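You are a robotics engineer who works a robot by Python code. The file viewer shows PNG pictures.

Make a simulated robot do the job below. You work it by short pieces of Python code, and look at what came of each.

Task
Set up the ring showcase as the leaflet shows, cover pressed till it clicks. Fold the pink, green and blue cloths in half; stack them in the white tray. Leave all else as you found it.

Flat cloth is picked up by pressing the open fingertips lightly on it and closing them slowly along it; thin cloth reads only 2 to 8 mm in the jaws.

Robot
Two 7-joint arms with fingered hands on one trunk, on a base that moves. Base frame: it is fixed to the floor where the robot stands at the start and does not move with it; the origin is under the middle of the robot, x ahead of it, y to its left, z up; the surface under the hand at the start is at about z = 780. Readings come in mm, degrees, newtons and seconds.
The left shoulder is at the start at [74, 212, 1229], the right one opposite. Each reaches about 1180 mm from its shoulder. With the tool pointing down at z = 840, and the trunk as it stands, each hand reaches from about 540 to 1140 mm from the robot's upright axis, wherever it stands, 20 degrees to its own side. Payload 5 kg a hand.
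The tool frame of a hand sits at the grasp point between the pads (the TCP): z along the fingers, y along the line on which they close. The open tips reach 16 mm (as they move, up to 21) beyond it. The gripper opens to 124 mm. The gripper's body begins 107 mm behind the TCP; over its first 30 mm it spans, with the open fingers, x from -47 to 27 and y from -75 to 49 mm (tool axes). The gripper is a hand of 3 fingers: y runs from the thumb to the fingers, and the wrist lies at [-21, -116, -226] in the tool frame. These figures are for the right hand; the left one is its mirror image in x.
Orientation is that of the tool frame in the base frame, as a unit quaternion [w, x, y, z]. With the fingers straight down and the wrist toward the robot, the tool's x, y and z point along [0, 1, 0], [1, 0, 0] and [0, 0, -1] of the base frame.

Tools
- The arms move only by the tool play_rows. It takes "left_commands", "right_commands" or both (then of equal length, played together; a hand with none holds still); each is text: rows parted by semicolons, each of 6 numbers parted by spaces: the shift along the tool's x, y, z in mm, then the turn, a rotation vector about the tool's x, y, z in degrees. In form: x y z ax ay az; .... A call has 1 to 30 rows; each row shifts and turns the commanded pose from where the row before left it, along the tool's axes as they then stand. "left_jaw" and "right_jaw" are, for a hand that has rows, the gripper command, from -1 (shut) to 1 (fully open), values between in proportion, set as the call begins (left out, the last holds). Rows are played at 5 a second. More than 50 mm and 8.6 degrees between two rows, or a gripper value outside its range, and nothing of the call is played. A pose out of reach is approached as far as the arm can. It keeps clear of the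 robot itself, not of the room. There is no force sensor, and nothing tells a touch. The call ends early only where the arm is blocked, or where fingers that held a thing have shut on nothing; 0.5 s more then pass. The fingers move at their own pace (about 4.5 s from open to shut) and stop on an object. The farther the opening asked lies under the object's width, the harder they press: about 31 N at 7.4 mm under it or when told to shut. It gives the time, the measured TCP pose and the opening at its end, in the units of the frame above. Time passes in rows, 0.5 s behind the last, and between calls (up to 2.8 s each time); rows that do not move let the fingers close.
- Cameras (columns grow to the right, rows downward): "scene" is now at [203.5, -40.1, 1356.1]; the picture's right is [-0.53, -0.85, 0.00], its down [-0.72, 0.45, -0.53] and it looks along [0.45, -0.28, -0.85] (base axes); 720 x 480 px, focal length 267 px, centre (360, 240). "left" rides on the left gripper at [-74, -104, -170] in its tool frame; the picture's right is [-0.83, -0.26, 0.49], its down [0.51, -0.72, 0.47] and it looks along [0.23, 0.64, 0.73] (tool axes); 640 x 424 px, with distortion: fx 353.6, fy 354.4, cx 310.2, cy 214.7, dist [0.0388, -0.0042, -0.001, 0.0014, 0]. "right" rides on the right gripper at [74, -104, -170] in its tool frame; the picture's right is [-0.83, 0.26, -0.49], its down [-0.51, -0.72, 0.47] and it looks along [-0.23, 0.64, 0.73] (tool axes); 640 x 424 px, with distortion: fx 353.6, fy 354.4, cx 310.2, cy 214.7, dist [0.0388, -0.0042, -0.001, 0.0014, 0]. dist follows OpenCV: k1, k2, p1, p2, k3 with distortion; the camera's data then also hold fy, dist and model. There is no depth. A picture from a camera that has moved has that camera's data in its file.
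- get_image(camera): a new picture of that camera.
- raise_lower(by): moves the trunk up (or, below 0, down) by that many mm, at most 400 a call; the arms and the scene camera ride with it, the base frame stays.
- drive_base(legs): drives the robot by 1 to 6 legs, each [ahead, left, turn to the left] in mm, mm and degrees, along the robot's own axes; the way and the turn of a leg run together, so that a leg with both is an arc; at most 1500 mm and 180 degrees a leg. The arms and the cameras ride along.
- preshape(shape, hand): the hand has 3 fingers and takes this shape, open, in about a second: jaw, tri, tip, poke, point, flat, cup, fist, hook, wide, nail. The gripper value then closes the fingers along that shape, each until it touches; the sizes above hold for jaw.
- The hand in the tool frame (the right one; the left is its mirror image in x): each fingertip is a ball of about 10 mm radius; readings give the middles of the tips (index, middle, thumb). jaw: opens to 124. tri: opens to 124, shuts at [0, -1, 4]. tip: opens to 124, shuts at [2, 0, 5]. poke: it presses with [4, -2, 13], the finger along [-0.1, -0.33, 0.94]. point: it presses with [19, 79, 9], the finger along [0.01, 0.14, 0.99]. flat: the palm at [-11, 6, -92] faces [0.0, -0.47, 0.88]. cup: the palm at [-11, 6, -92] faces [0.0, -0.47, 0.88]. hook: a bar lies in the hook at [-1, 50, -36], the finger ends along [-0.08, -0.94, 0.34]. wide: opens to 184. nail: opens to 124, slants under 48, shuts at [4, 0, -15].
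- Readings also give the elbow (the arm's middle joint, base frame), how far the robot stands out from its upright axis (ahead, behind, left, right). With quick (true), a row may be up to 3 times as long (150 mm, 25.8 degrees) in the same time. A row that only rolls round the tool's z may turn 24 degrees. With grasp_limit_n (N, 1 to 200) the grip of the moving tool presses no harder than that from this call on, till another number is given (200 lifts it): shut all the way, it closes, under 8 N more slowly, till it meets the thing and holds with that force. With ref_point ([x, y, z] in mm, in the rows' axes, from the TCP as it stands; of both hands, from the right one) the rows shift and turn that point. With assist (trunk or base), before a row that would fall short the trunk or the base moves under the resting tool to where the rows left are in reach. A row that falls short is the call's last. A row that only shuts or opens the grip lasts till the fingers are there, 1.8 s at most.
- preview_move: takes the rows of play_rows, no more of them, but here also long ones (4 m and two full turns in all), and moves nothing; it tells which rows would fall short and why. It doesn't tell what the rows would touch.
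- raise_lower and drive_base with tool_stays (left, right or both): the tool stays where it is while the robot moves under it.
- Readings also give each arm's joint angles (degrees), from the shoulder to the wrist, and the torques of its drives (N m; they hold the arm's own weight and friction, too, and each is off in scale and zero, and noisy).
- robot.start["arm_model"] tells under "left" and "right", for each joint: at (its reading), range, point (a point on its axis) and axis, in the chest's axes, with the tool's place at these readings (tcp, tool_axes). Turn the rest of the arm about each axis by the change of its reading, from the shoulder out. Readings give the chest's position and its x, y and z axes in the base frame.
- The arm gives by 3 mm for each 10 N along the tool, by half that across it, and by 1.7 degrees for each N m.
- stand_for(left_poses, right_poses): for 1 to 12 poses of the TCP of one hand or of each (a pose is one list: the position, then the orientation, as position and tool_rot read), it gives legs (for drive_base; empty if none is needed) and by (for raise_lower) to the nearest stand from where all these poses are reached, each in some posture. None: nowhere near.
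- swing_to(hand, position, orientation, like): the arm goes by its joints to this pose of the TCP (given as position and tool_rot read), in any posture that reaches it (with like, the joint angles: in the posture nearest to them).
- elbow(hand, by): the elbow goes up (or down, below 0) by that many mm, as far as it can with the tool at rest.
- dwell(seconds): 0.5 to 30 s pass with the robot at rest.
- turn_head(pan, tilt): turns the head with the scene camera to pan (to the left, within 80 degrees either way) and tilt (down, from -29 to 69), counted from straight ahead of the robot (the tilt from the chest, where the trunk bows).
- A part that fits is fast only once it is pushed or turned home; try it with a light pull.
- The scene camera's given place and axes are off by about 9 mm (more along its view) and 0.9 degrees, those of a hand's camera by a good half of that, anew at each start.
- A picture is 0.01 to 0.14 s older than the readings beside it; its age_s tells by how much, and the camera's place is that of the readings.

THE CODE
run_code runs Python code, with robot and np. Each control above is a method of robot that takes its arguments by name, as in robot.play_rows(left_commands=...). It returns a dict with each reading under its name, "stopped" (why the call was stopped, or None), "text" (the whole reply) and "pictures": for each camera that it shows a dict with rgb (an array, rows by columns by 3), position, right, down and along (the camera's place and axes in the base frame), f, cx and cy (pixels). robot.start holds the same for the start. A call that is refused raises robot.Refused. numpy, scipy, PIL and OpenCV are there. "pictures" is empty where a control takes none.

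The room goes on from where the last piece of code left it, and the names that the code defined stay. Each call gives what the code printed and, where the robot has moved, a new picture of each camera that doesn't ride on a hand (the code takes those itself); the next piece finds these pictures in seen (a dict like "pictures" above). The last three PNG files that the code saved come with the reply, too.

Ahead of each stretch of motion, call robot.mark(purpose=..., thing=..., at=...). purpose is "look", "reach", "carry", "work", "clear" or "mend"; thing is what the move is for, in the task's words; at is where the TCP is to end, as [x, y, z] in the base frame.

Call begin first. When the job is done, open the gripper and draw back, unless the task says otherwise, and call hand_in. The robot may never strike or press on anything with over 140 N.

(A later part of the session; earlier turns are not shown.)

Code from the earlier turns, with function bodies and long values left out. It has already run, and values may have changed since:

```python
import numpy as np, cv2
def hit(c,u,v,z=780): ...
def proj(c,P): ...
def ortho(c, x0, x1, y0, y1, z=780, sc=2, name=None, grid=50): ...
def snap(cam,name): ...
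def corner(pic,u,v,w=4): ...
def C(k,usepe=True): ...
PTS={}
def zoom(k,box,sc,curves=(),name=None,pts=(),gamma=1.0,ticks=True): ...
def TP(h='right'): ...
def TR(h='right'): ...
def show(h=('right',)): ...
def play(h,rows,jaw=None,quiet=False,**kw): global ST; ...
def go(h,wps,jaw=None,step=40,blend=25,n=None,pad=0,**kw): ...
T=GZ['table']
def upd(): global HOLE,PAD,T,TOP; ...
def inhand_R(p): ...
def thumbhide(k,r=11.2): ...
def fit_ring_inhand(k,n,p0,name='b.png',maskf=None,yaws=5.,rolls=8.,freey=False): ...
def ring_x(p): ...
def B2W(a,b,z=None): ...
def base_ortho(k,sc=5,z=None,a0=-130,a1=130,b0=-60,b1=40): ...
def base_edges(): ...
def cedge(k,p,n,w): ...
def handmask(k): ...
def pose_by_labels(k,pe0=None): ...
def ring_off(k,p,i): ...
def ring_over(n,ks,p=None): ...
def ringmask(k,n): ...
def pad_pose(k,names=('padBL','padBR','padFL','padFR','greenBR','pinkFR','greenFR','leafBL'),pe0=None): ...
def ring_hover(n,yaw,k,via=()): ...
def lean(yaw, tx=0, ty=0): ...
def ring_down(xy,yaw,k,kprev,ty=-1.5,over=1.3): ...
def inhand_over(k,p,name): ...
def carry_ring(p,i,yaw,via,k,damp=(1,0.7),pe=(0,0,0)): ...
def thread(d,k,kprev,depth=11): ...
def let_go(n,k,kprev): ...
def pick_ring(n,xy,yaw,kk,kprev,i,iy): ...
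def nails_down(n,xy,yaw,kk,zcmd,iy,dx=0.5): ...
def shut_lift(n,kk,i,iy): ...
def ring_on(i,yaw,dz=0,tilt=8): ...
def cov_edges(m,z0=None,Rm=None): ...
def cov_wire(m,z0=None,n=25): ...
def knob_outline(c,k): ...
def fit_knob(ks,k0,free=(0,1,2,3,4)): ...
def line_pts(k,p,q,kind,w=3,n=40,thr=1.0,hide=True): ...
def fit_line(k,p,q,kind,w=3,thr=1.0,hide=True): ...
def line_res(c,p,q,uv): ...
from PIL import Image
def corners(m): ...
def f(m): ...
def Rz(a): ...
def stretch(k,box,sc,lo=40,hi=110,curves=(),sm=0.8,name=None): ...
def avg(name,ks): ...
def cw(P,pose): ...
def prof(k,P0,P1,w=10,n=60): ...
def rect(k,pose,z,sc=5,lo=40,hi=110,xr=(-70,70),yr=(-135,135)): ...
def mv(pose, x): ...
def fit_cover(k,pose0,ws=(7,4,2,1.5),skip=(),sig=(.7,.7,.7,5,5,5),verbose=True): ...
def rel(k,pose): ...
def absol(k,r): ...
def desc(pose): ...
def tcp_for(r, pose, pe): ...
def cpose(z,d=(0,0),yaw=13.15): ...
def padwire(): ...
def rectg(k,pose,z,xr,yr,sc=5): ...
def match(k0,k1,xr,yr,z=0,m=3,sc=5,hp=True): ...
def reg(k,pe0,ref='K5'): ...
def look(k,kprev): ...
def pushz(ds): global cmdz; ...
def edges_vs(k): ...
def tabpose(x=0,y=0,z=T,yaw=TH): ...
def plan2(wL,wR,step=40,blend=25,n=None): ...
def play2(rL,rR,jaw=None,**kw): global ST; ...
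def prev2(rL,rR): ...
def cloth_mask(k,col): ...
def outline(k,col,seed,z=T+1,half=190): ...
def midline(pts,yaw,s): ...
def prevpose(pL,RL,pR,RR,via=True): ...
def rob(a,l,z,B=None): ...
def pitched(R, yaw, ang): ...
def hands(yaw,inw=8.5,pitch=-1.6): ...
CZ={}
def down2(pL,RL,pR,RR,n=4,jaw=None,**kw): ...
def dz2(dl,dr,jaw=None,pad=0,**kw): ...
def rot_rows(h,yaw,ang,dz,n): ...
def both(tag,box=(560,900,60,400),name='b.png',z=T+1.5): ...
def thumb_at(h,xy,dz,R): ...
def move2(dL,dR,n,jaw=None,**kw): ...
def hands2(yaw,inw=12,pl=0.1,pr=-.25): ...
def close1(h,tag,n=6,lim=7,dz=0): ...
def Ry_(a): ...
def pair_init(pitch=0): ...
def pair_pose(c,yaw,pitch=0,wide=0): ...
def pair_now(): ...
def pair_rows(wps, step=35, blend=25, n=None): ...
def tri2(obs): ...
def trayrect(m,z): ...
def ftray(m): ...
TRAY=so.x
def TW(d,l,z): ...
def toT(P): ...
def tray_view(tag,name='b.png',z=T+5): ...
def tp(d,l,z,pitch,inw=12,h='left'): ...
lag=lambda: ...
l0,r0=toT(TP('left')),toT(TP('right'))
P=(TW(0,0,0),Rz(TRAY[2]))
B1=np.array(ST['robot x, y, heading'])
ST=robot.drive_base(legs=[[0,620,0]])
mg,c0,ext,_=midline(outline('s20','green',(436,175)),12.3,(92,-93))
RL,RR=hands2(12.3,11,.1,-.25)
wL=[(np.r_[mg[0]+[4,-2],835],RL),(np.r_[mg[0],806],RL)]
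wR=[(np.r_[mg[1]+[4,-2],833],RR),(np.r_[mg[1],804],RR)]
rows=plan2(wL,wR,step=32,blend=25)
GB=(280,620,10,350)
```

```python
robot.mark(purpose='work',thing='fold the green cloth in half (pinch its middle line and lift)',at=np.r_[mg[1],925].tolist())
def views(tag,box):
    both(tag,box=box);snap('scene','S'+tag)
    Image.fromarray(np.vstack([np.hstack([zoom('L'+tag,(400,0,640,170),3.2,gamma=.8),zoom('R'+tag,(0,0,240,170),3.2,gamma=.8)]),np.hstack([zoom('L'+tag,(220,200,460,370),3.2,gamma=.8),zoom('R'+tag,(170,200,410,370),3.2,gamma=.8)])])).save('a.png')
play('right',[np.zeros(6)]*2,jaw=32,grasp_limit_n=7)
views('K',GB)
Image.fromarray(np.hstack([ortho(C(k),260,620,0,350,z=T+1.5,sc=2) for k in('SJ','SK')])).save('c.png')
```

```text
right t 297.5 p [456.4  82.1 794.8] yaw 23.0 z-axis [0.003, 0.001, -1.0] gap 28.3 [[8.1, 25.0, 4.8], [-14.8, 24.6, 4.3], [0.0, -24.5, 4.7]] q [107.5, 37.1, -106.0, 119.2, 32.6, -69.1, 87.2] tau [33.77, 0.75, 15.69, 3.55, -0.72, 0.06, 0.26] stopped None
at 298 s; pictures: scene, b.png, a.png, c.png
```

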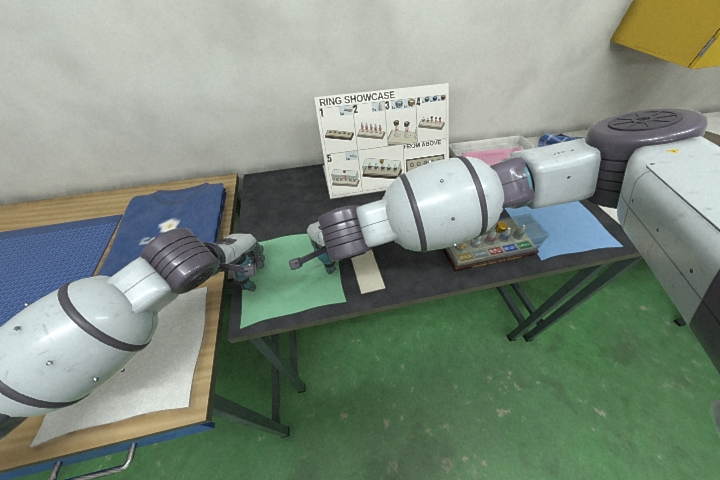

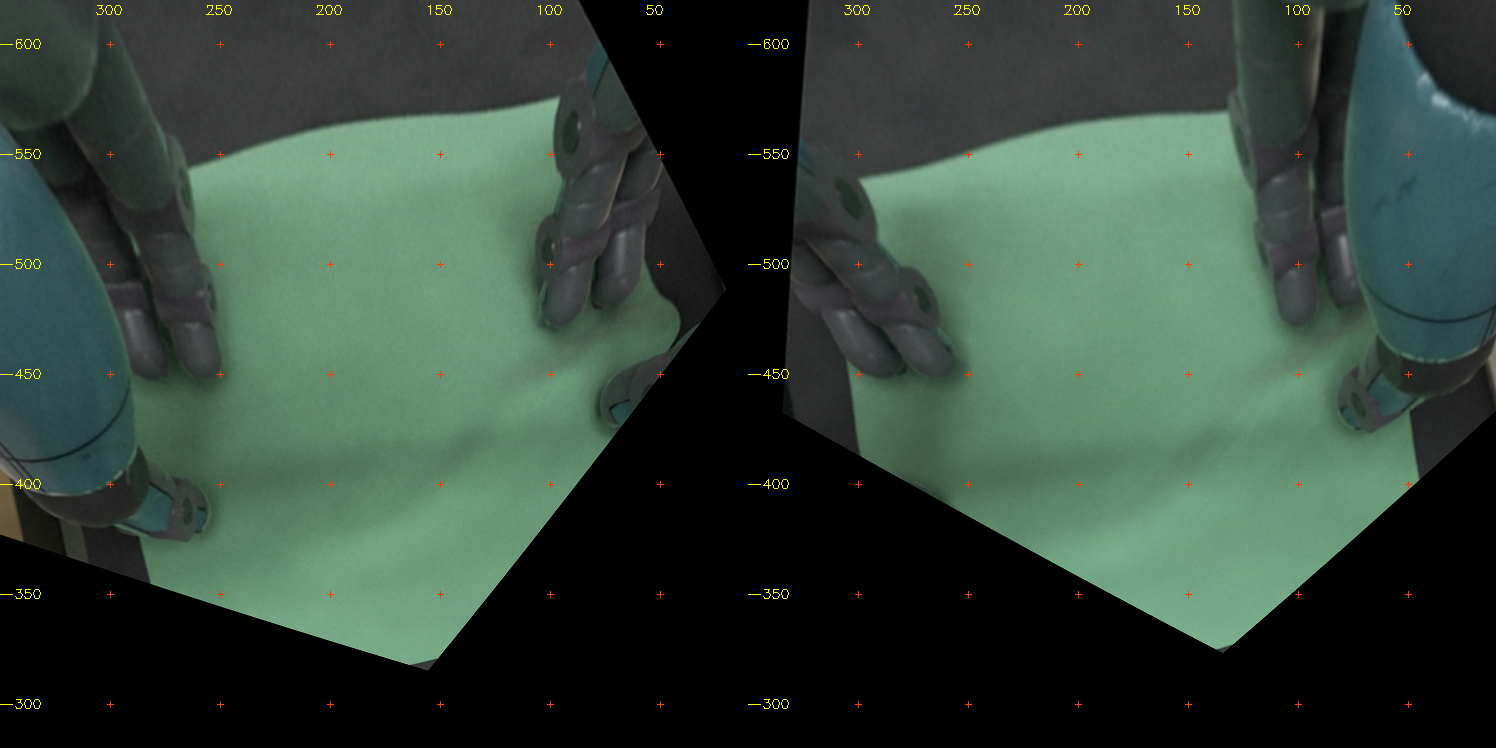

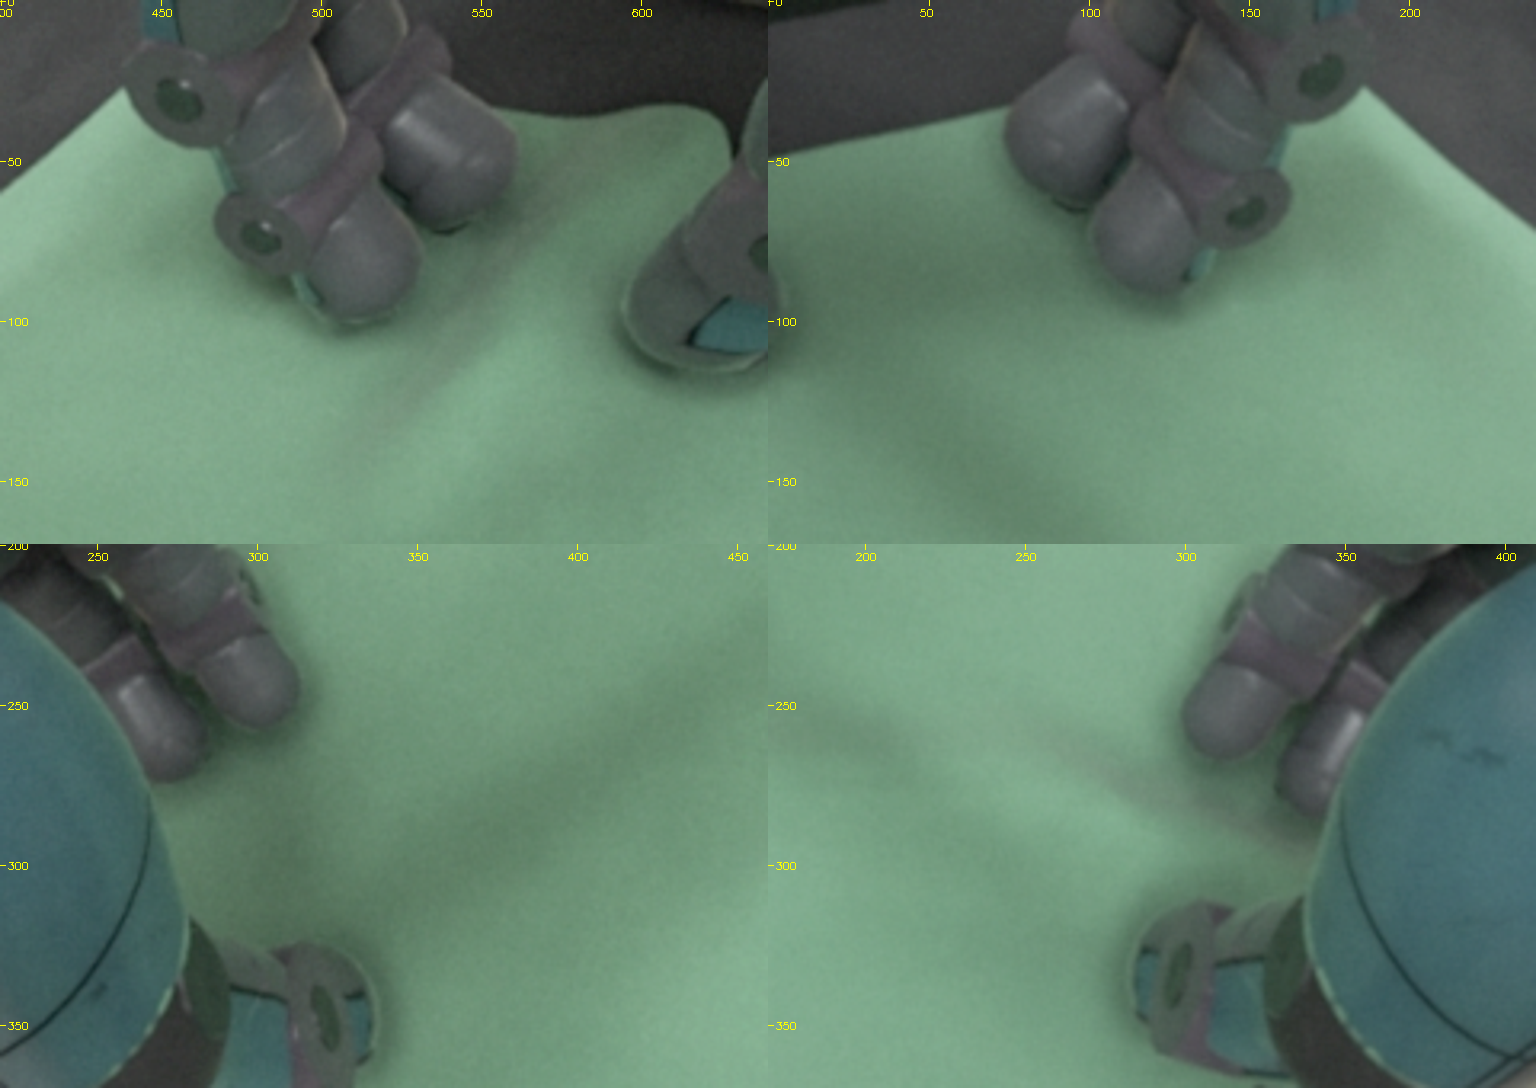

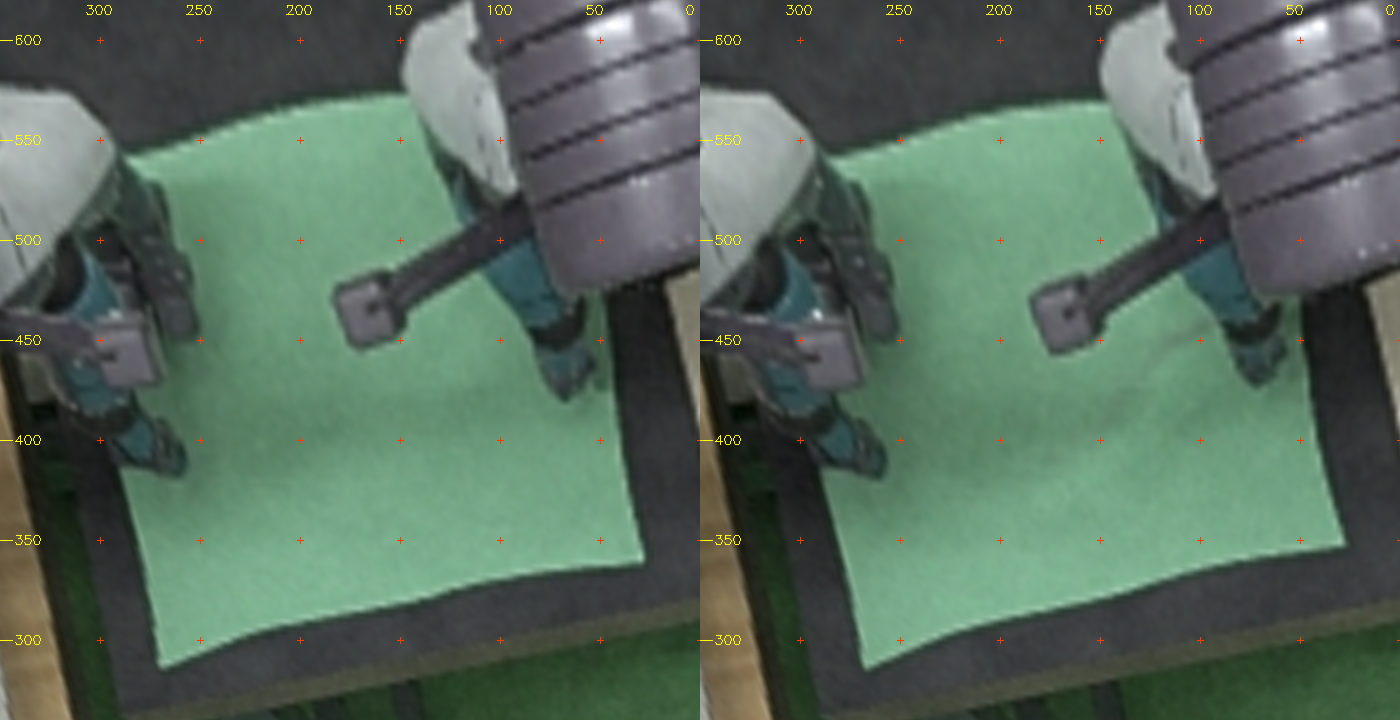

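```python
R_=TR('right');play('right',[np.r_[R_.T@np.array([0,0,.4]),0,0,0]]+[np.zeros(6)]*13,jaw=0);CZ['right']+=.4;print(lag())
views('L',GB)
```

```text
right t 302.2 p [456.6  82.3 793.9] yaw 23.0 z-axis [-0.001, -0.004, -1.0] gap 0.8 [[7.8, 18.2, 3.1], [-15.1, 2.6, 5.0], [2.4, -5.0, 3.2]] q [107.6, 36.9, -106.1, 119.1, 32.9, -69.2, 87.0] tau [35.55, 0.84, 17.96, 2.82, -1.17, -0.13, 0.29] stopped None
{'left': 0.8, 'right': 0.7}
at 302 s; pictures: scene, b.png, a.png
```

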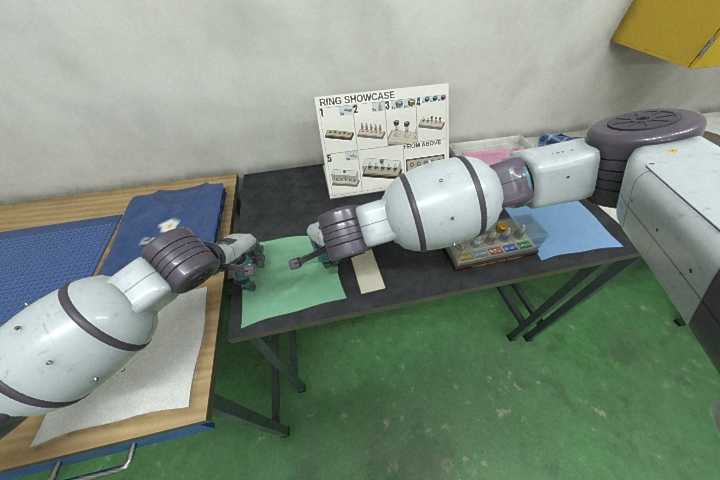

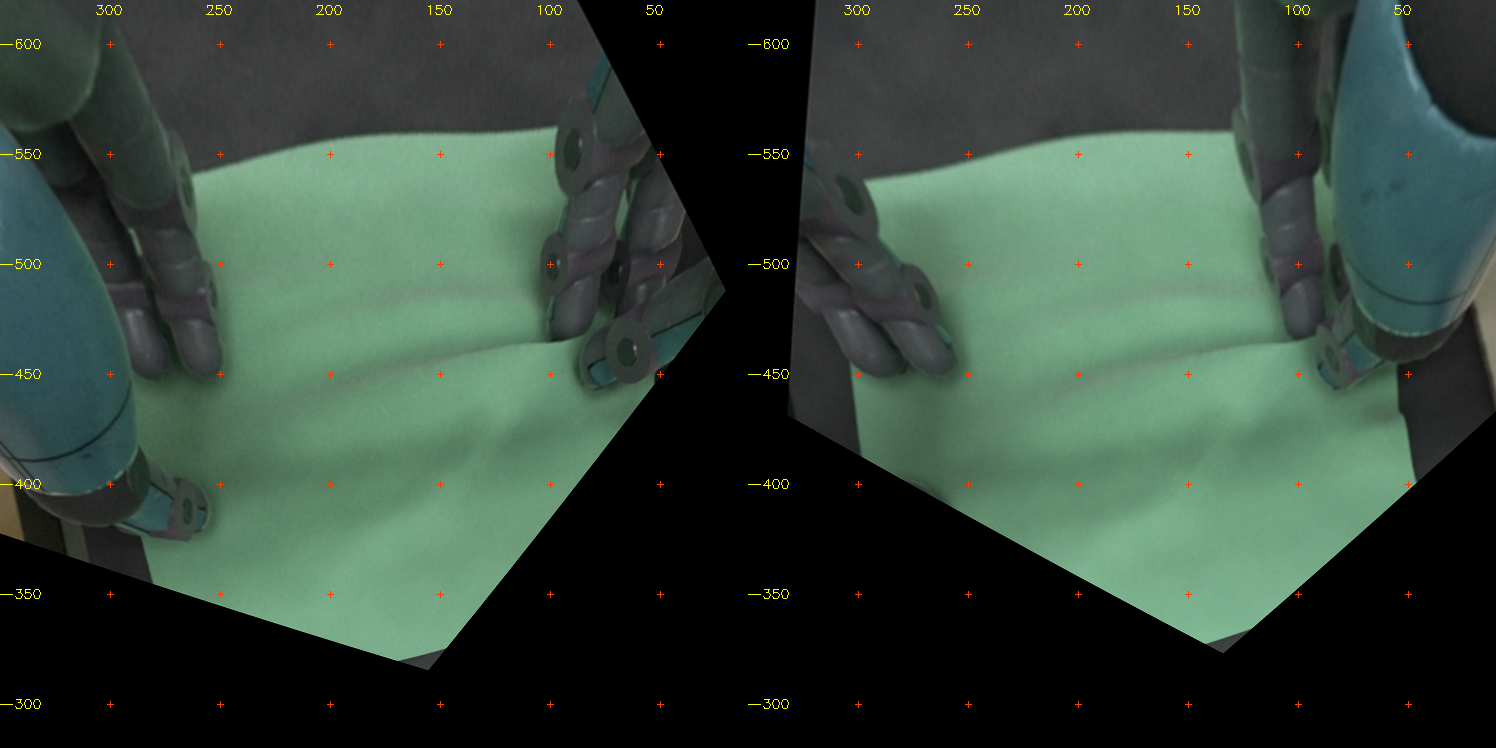

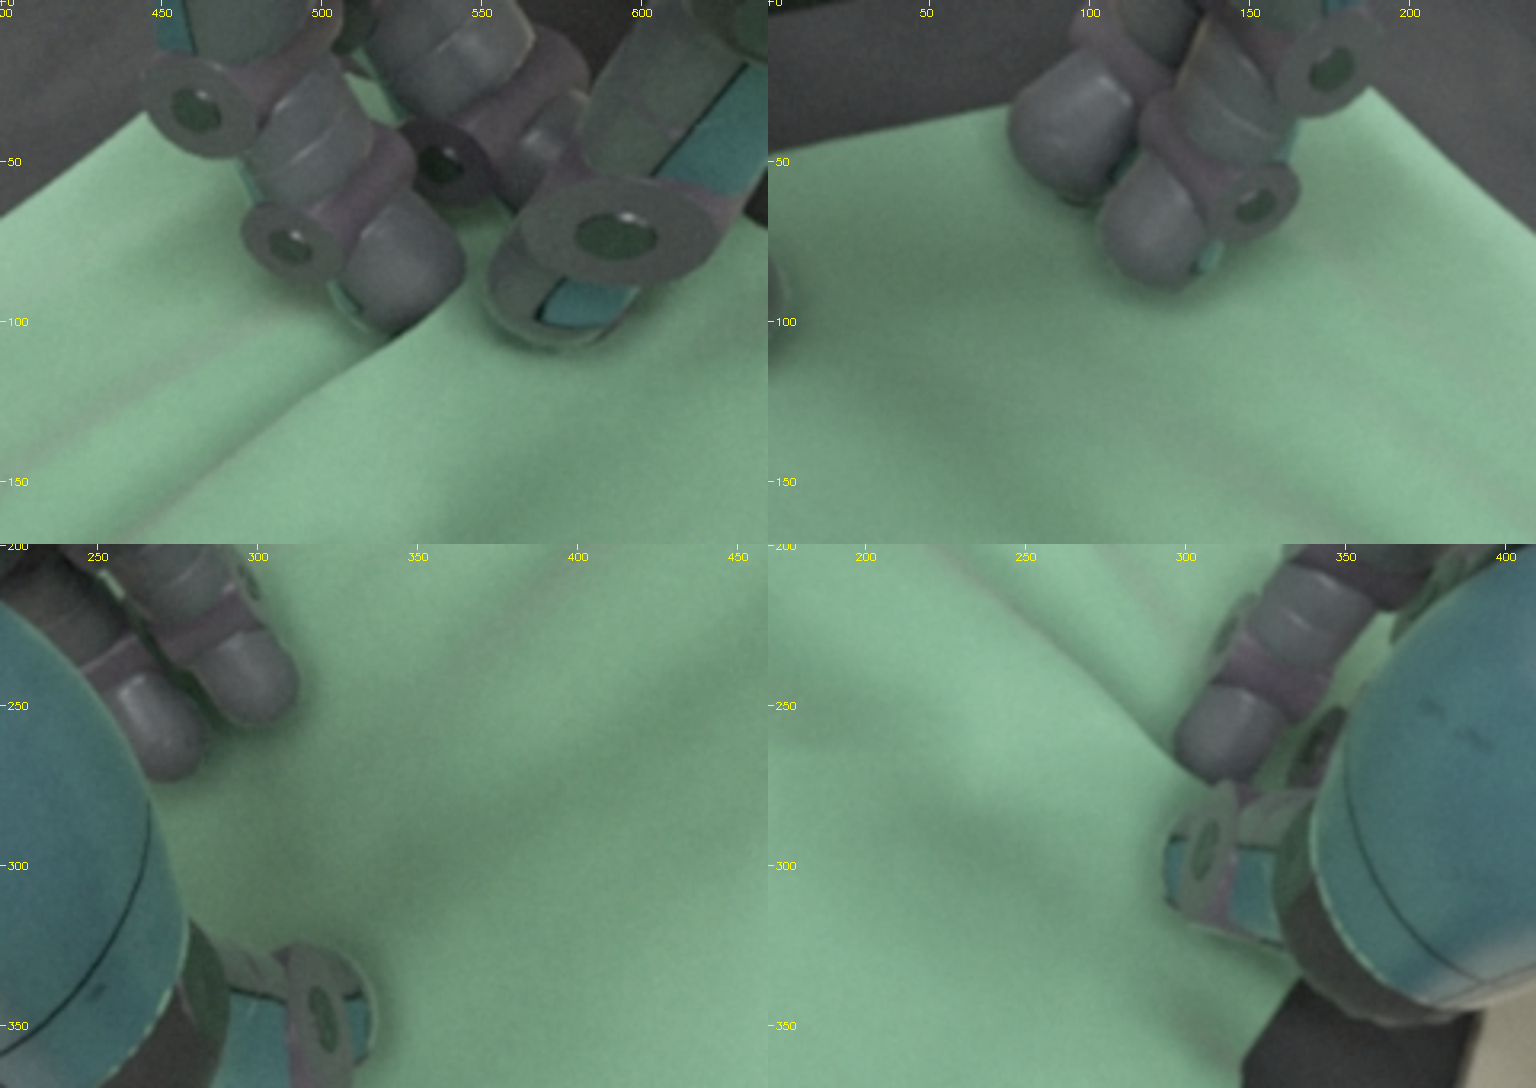

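```python
R_=TR('right');play('right',[np.zeros(6)]*4+[np.r_[R_.T@np.array([0,0,s]),0,0,0] for s in(1,3,5,5)],jaw=0,grasp_limit_n=20);CZ['right']+=14;print(lag())
views('M',GB)
```

```text
right t 304.3 p [456.7  81.7 807.4] yaw 23.0 z-axis [-0.001, -0.004, -1.0] gap 0.0 [[9.4, 17.4, 4.7], [-15.1, -1.4, 2.4], [3.7, 1.3, 0.4]] q [109.2, 37.2, -106.0, 119.9, 34.4, -69.5, 86.9] tau [36.87, -0.18, 19.89, 3.1, -1.3, 0.11, 0.27] stopped None
{'left': 0.7, 'right': 0.2}
at 304 s; pictures: scene, b.png, a.png
```

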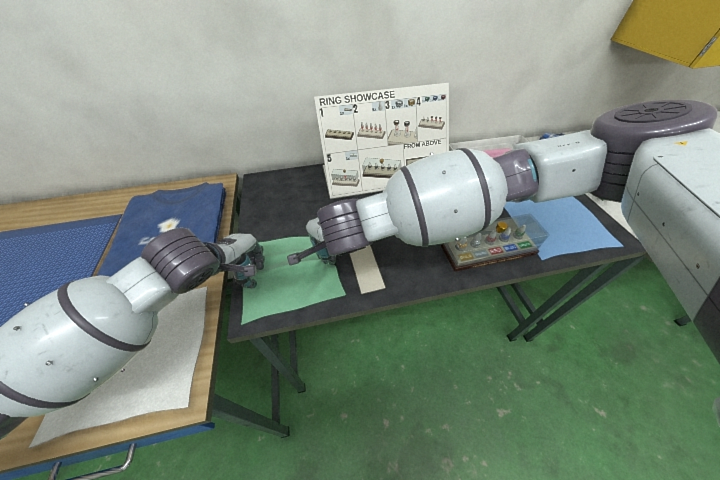

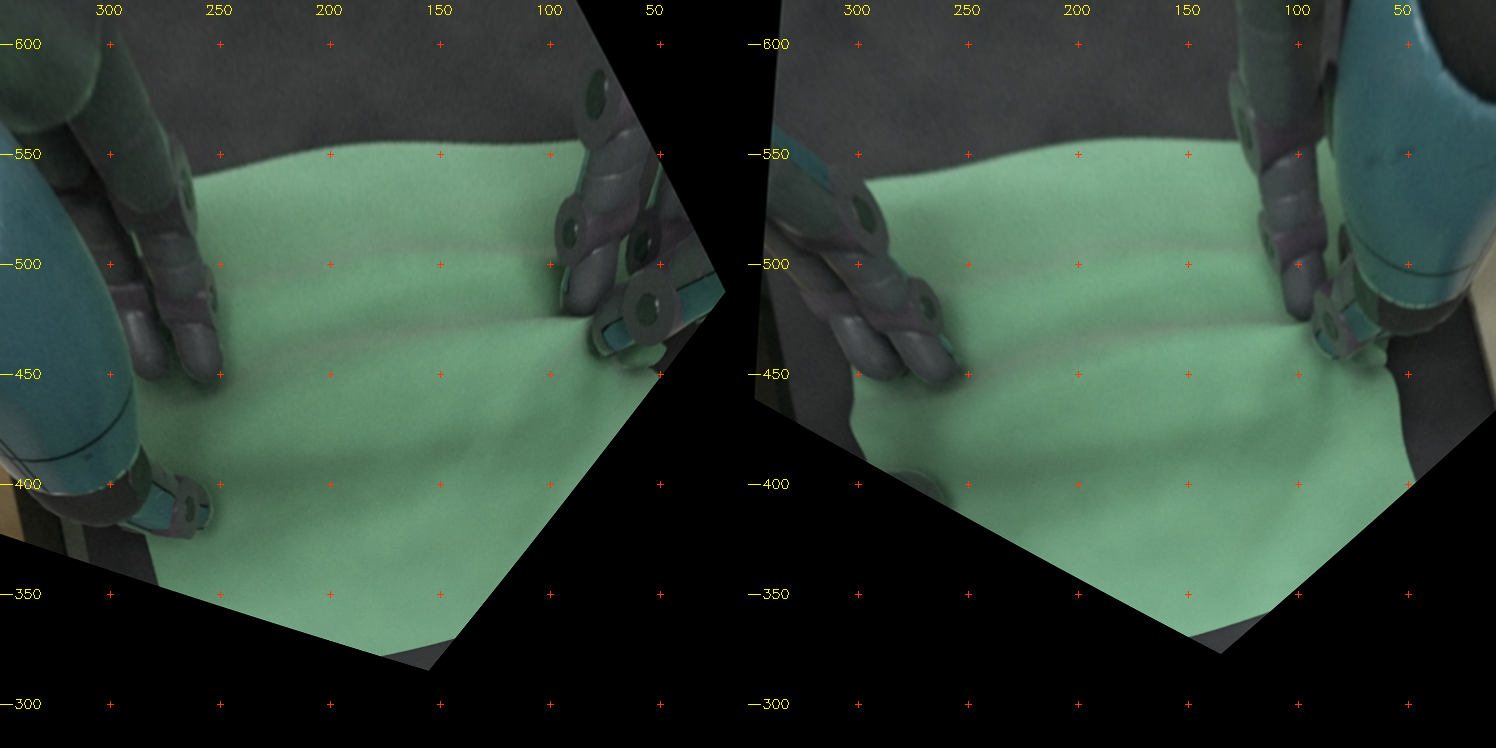

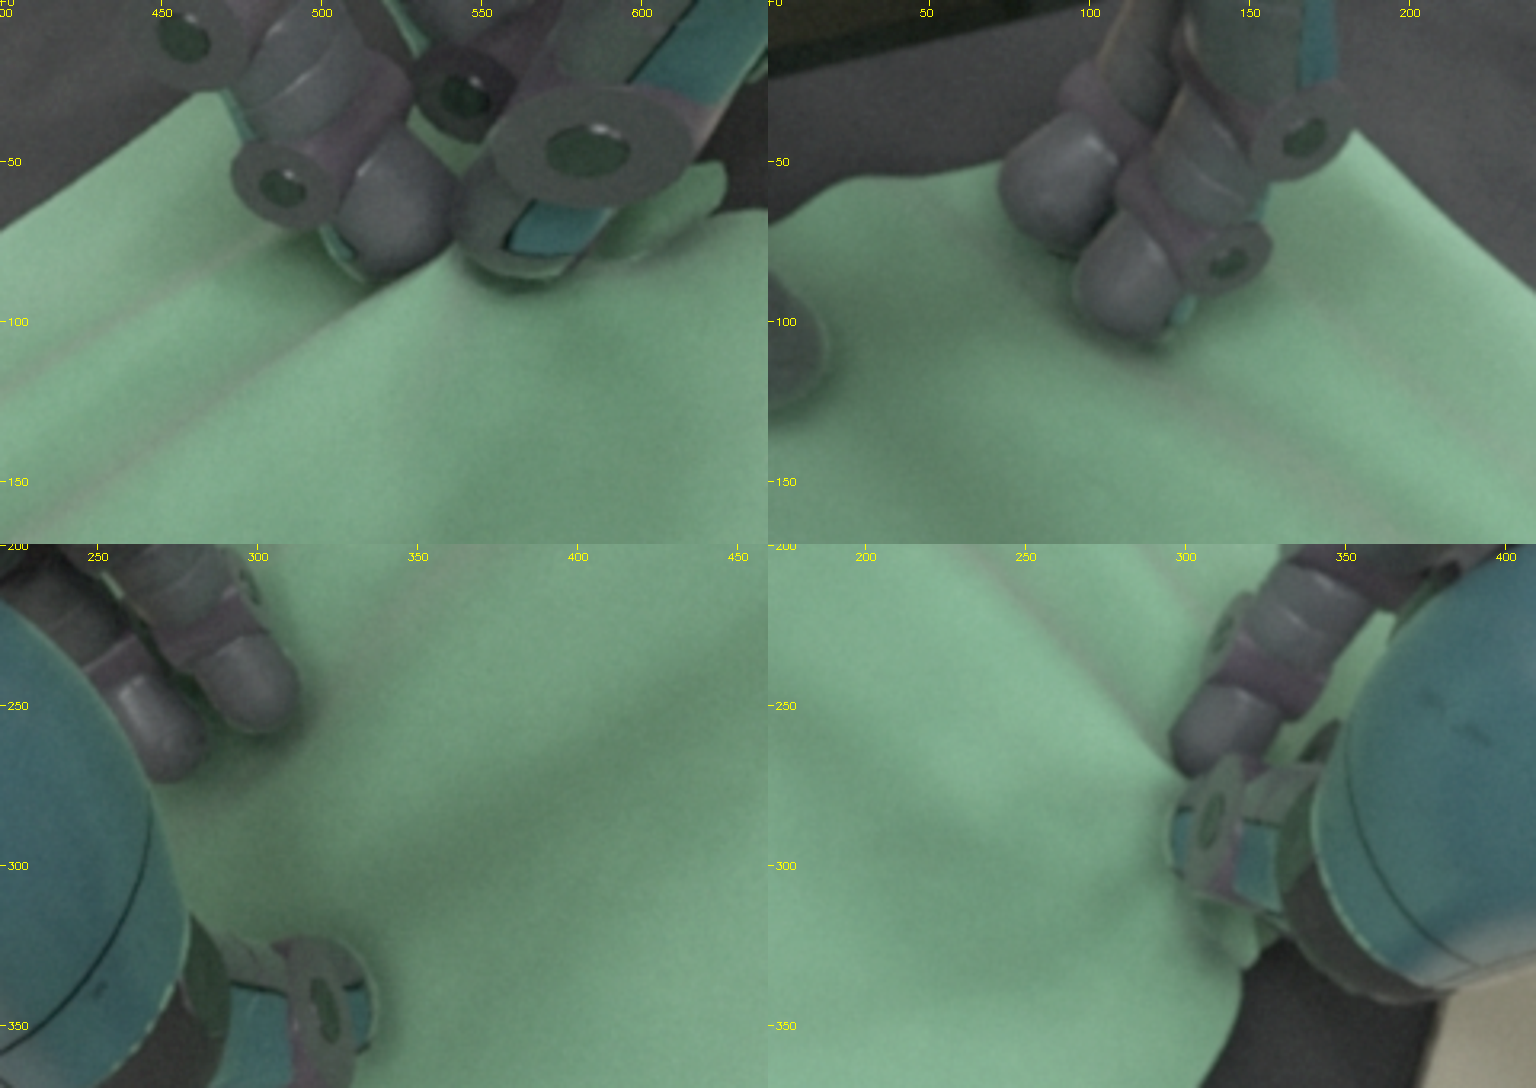

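```python
R_=TR('left');play('left',[np.r_[R_.T@np.array([0,0,-.4]),0,0,0],np.zeros(6)],jaw=32,grasp_limit_n=7);CZ['left']-=.4;print(lag())
views('N',GB)
Image.fromarray(np.hstack([ortho(C(k),260,620,0,350,z=T+1.5,sc=2) for k in('SM','SN')])).save('c.png')
```

```text
left t 305.4 p [420.2 262.1 795.6] yaw 1.1 z-axis [0.001, -0.001, -1.0] gap 28.8 [[-7.3, 24.3, 4.6], [15.4, 23.6, 4.3], [-1.1, -19.1, 1.9]] q [60.9, 51.2, -49.9, 122.8, 31.1, -73.1, 47.7] tau [20.34, 13.26, 18.27, 3.78, -0.27, 1.08, 0.5] stopped None
{'left': 1.2, 'right': 0.1}
at 305 s; pictures: scene, b.png, a.png, c.png
```

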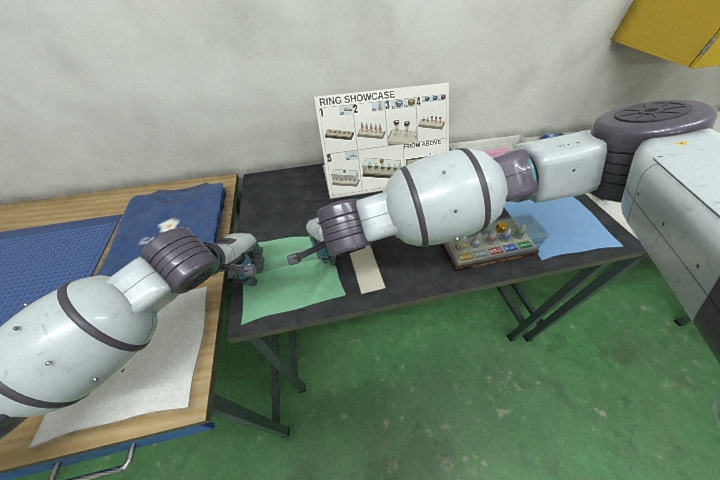

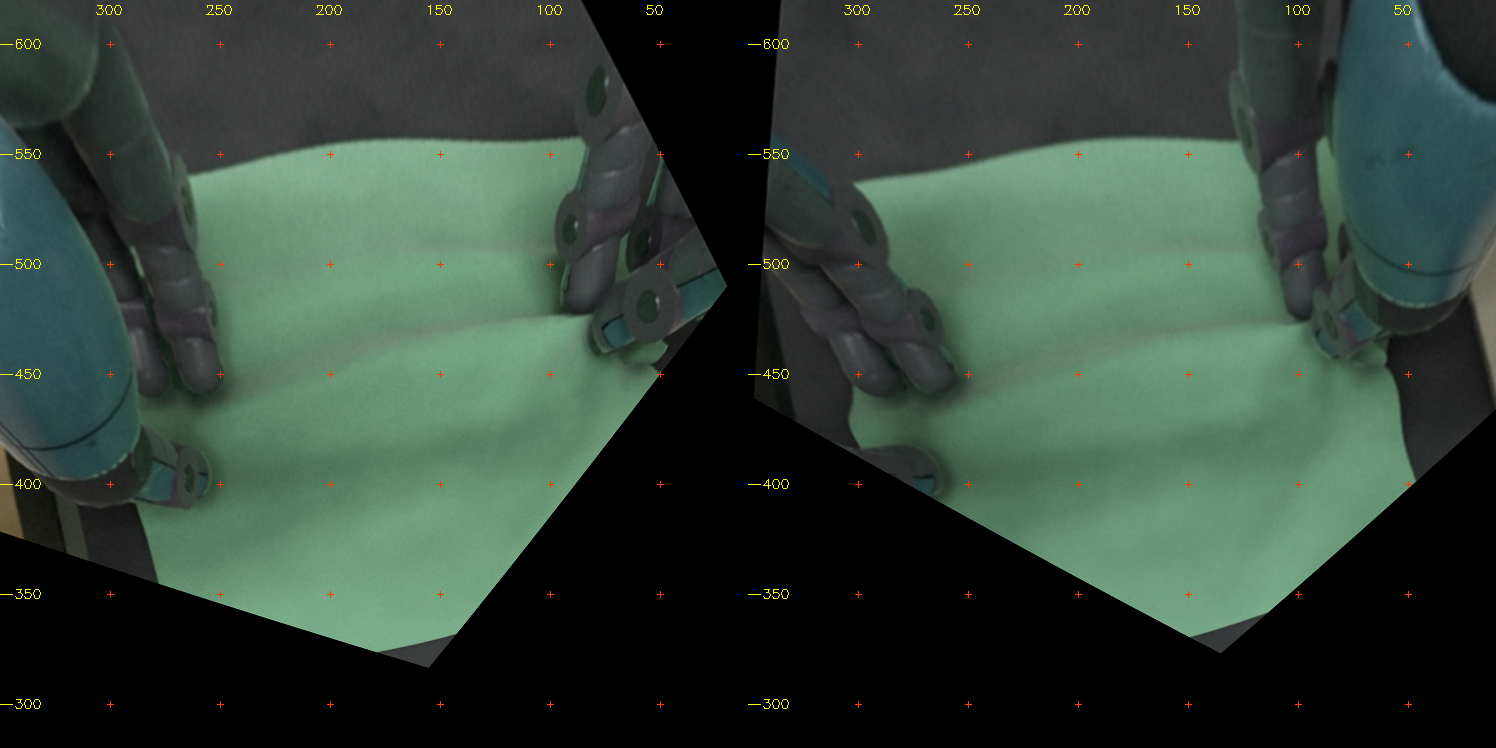

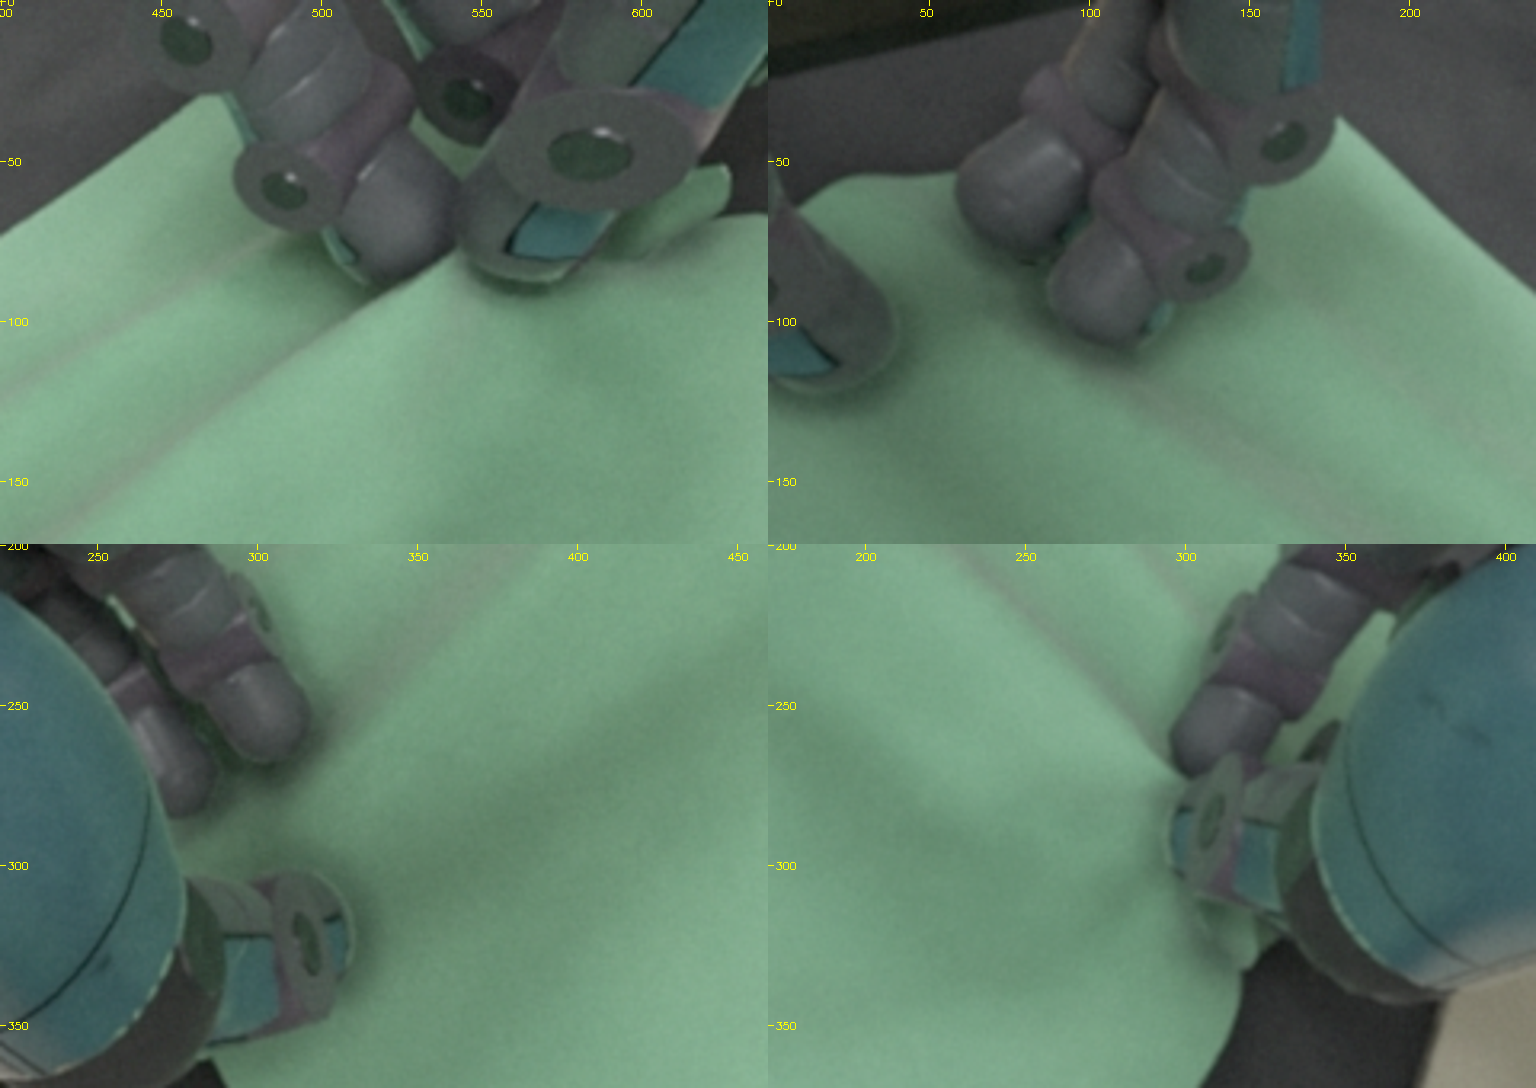

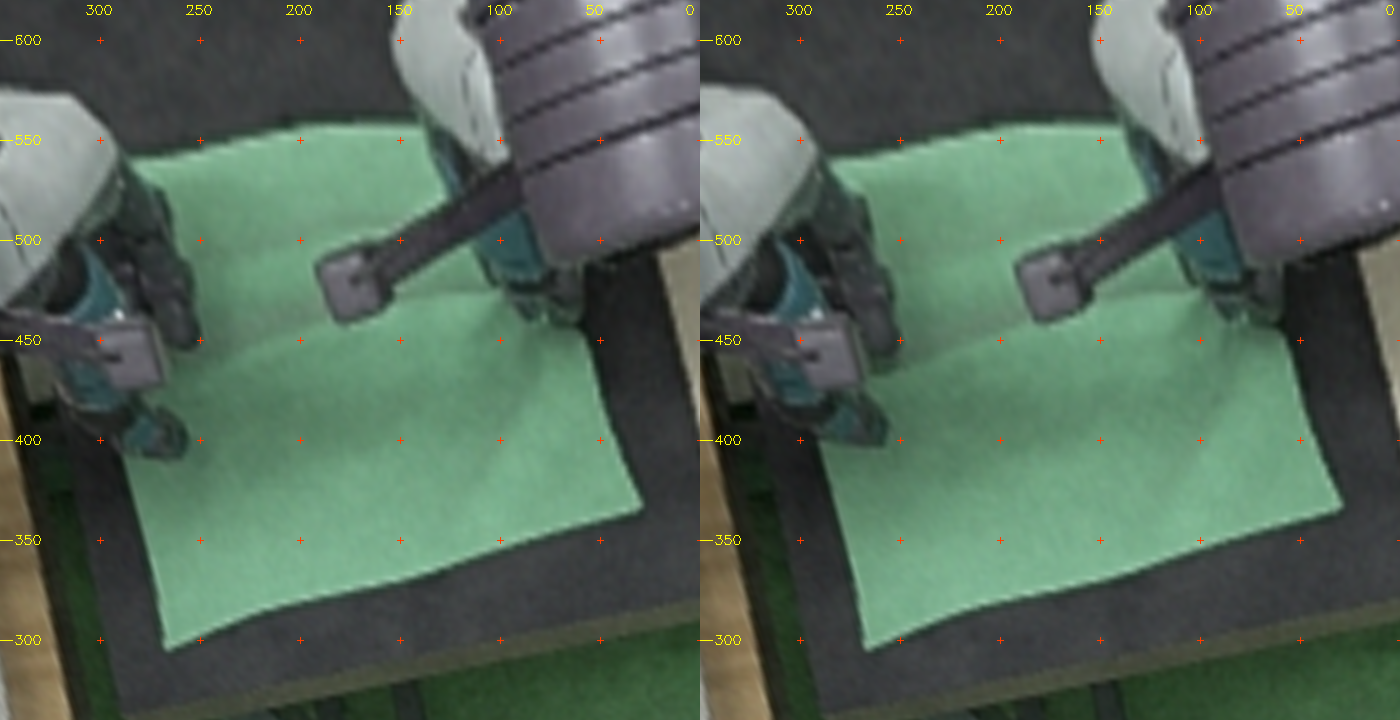

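```python
robot.mark(purpose='mend',thing='green cloth: left tips slid, set them again',at=[422,263,795])
RL2=lean(1.3,0,-.65)
go('left',[(np.array([421.5,262.5,799.5+1.2]),RL2)],jaw=50,n=2,pad=3,grasp_limit_n=200)
p=TP('left');go('left',[(np.array([422,262.7,793.9]),RL2)],n=3);CZ['left']=793.9;print(lag())
play('left',[np.zeros(6)]*2,jaw=36,grasp_limit_n=7);print(lag())
views('O',GB)
Image.fromarray(np.hstack([ortho(C(k),260,620,0,350,z=T+1.5,sc=2) for k in('SN','SO')])).save('c.png')
```

```text
left t 306.5 p [421.3 263.  799. ] yaw 1.1 z-axis [0.013, -0.001, -1.0] gap 48.4 [[-8.4, 34.7, 5.7], [15.4, 34.5, 4.6], [-0.2, -37.0, 3.0]] q [60.8, 51.4, -49.6, 123.1, 30.8, -72.9, 47.8] tau [24.16, 13.38, 19.99, 3.45, -0.76, 1.27, 0.78] stopped None
left t 307.8 p [421.3 262.6 795.8] yaw 1.5 z-axis [0.009, -0.003, -1.0] gap 48.7 [[-8.4, 34.7, 5.7], [14.5, 34.6, 5.3], [0.8, -35.9, 3.2]] q [60.7, 51.1, -49.7, 122.8, 30.5, -73.1, 48.0] tau [22.03, 13.06, 18.95, 3.04, -0.36, 1.32, 0.62] stopped None
{'left': 1.9, 'right': 0.2}
left t 309.3 p [421.4 262.5 795.7] yaw 1.5 z-axis [0.006, -0.003, -1.0] gap 31.6 [[-8.2, 23.7, 3.8], [15.4, 23.6, 3.5], [0.2, -23.9, 3.0]] q [60.8, 51.0, -49.7, 122.7, 30.7, -73.3, 47.9] tau [22.86, 13.02, 18.86, 2.33, -0.59, 1.07, 0.57] stopped None
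{'left': 1.8, 'right': 0.4}
at 309 s; pictures: scene, b.png, a.png, c.png
```

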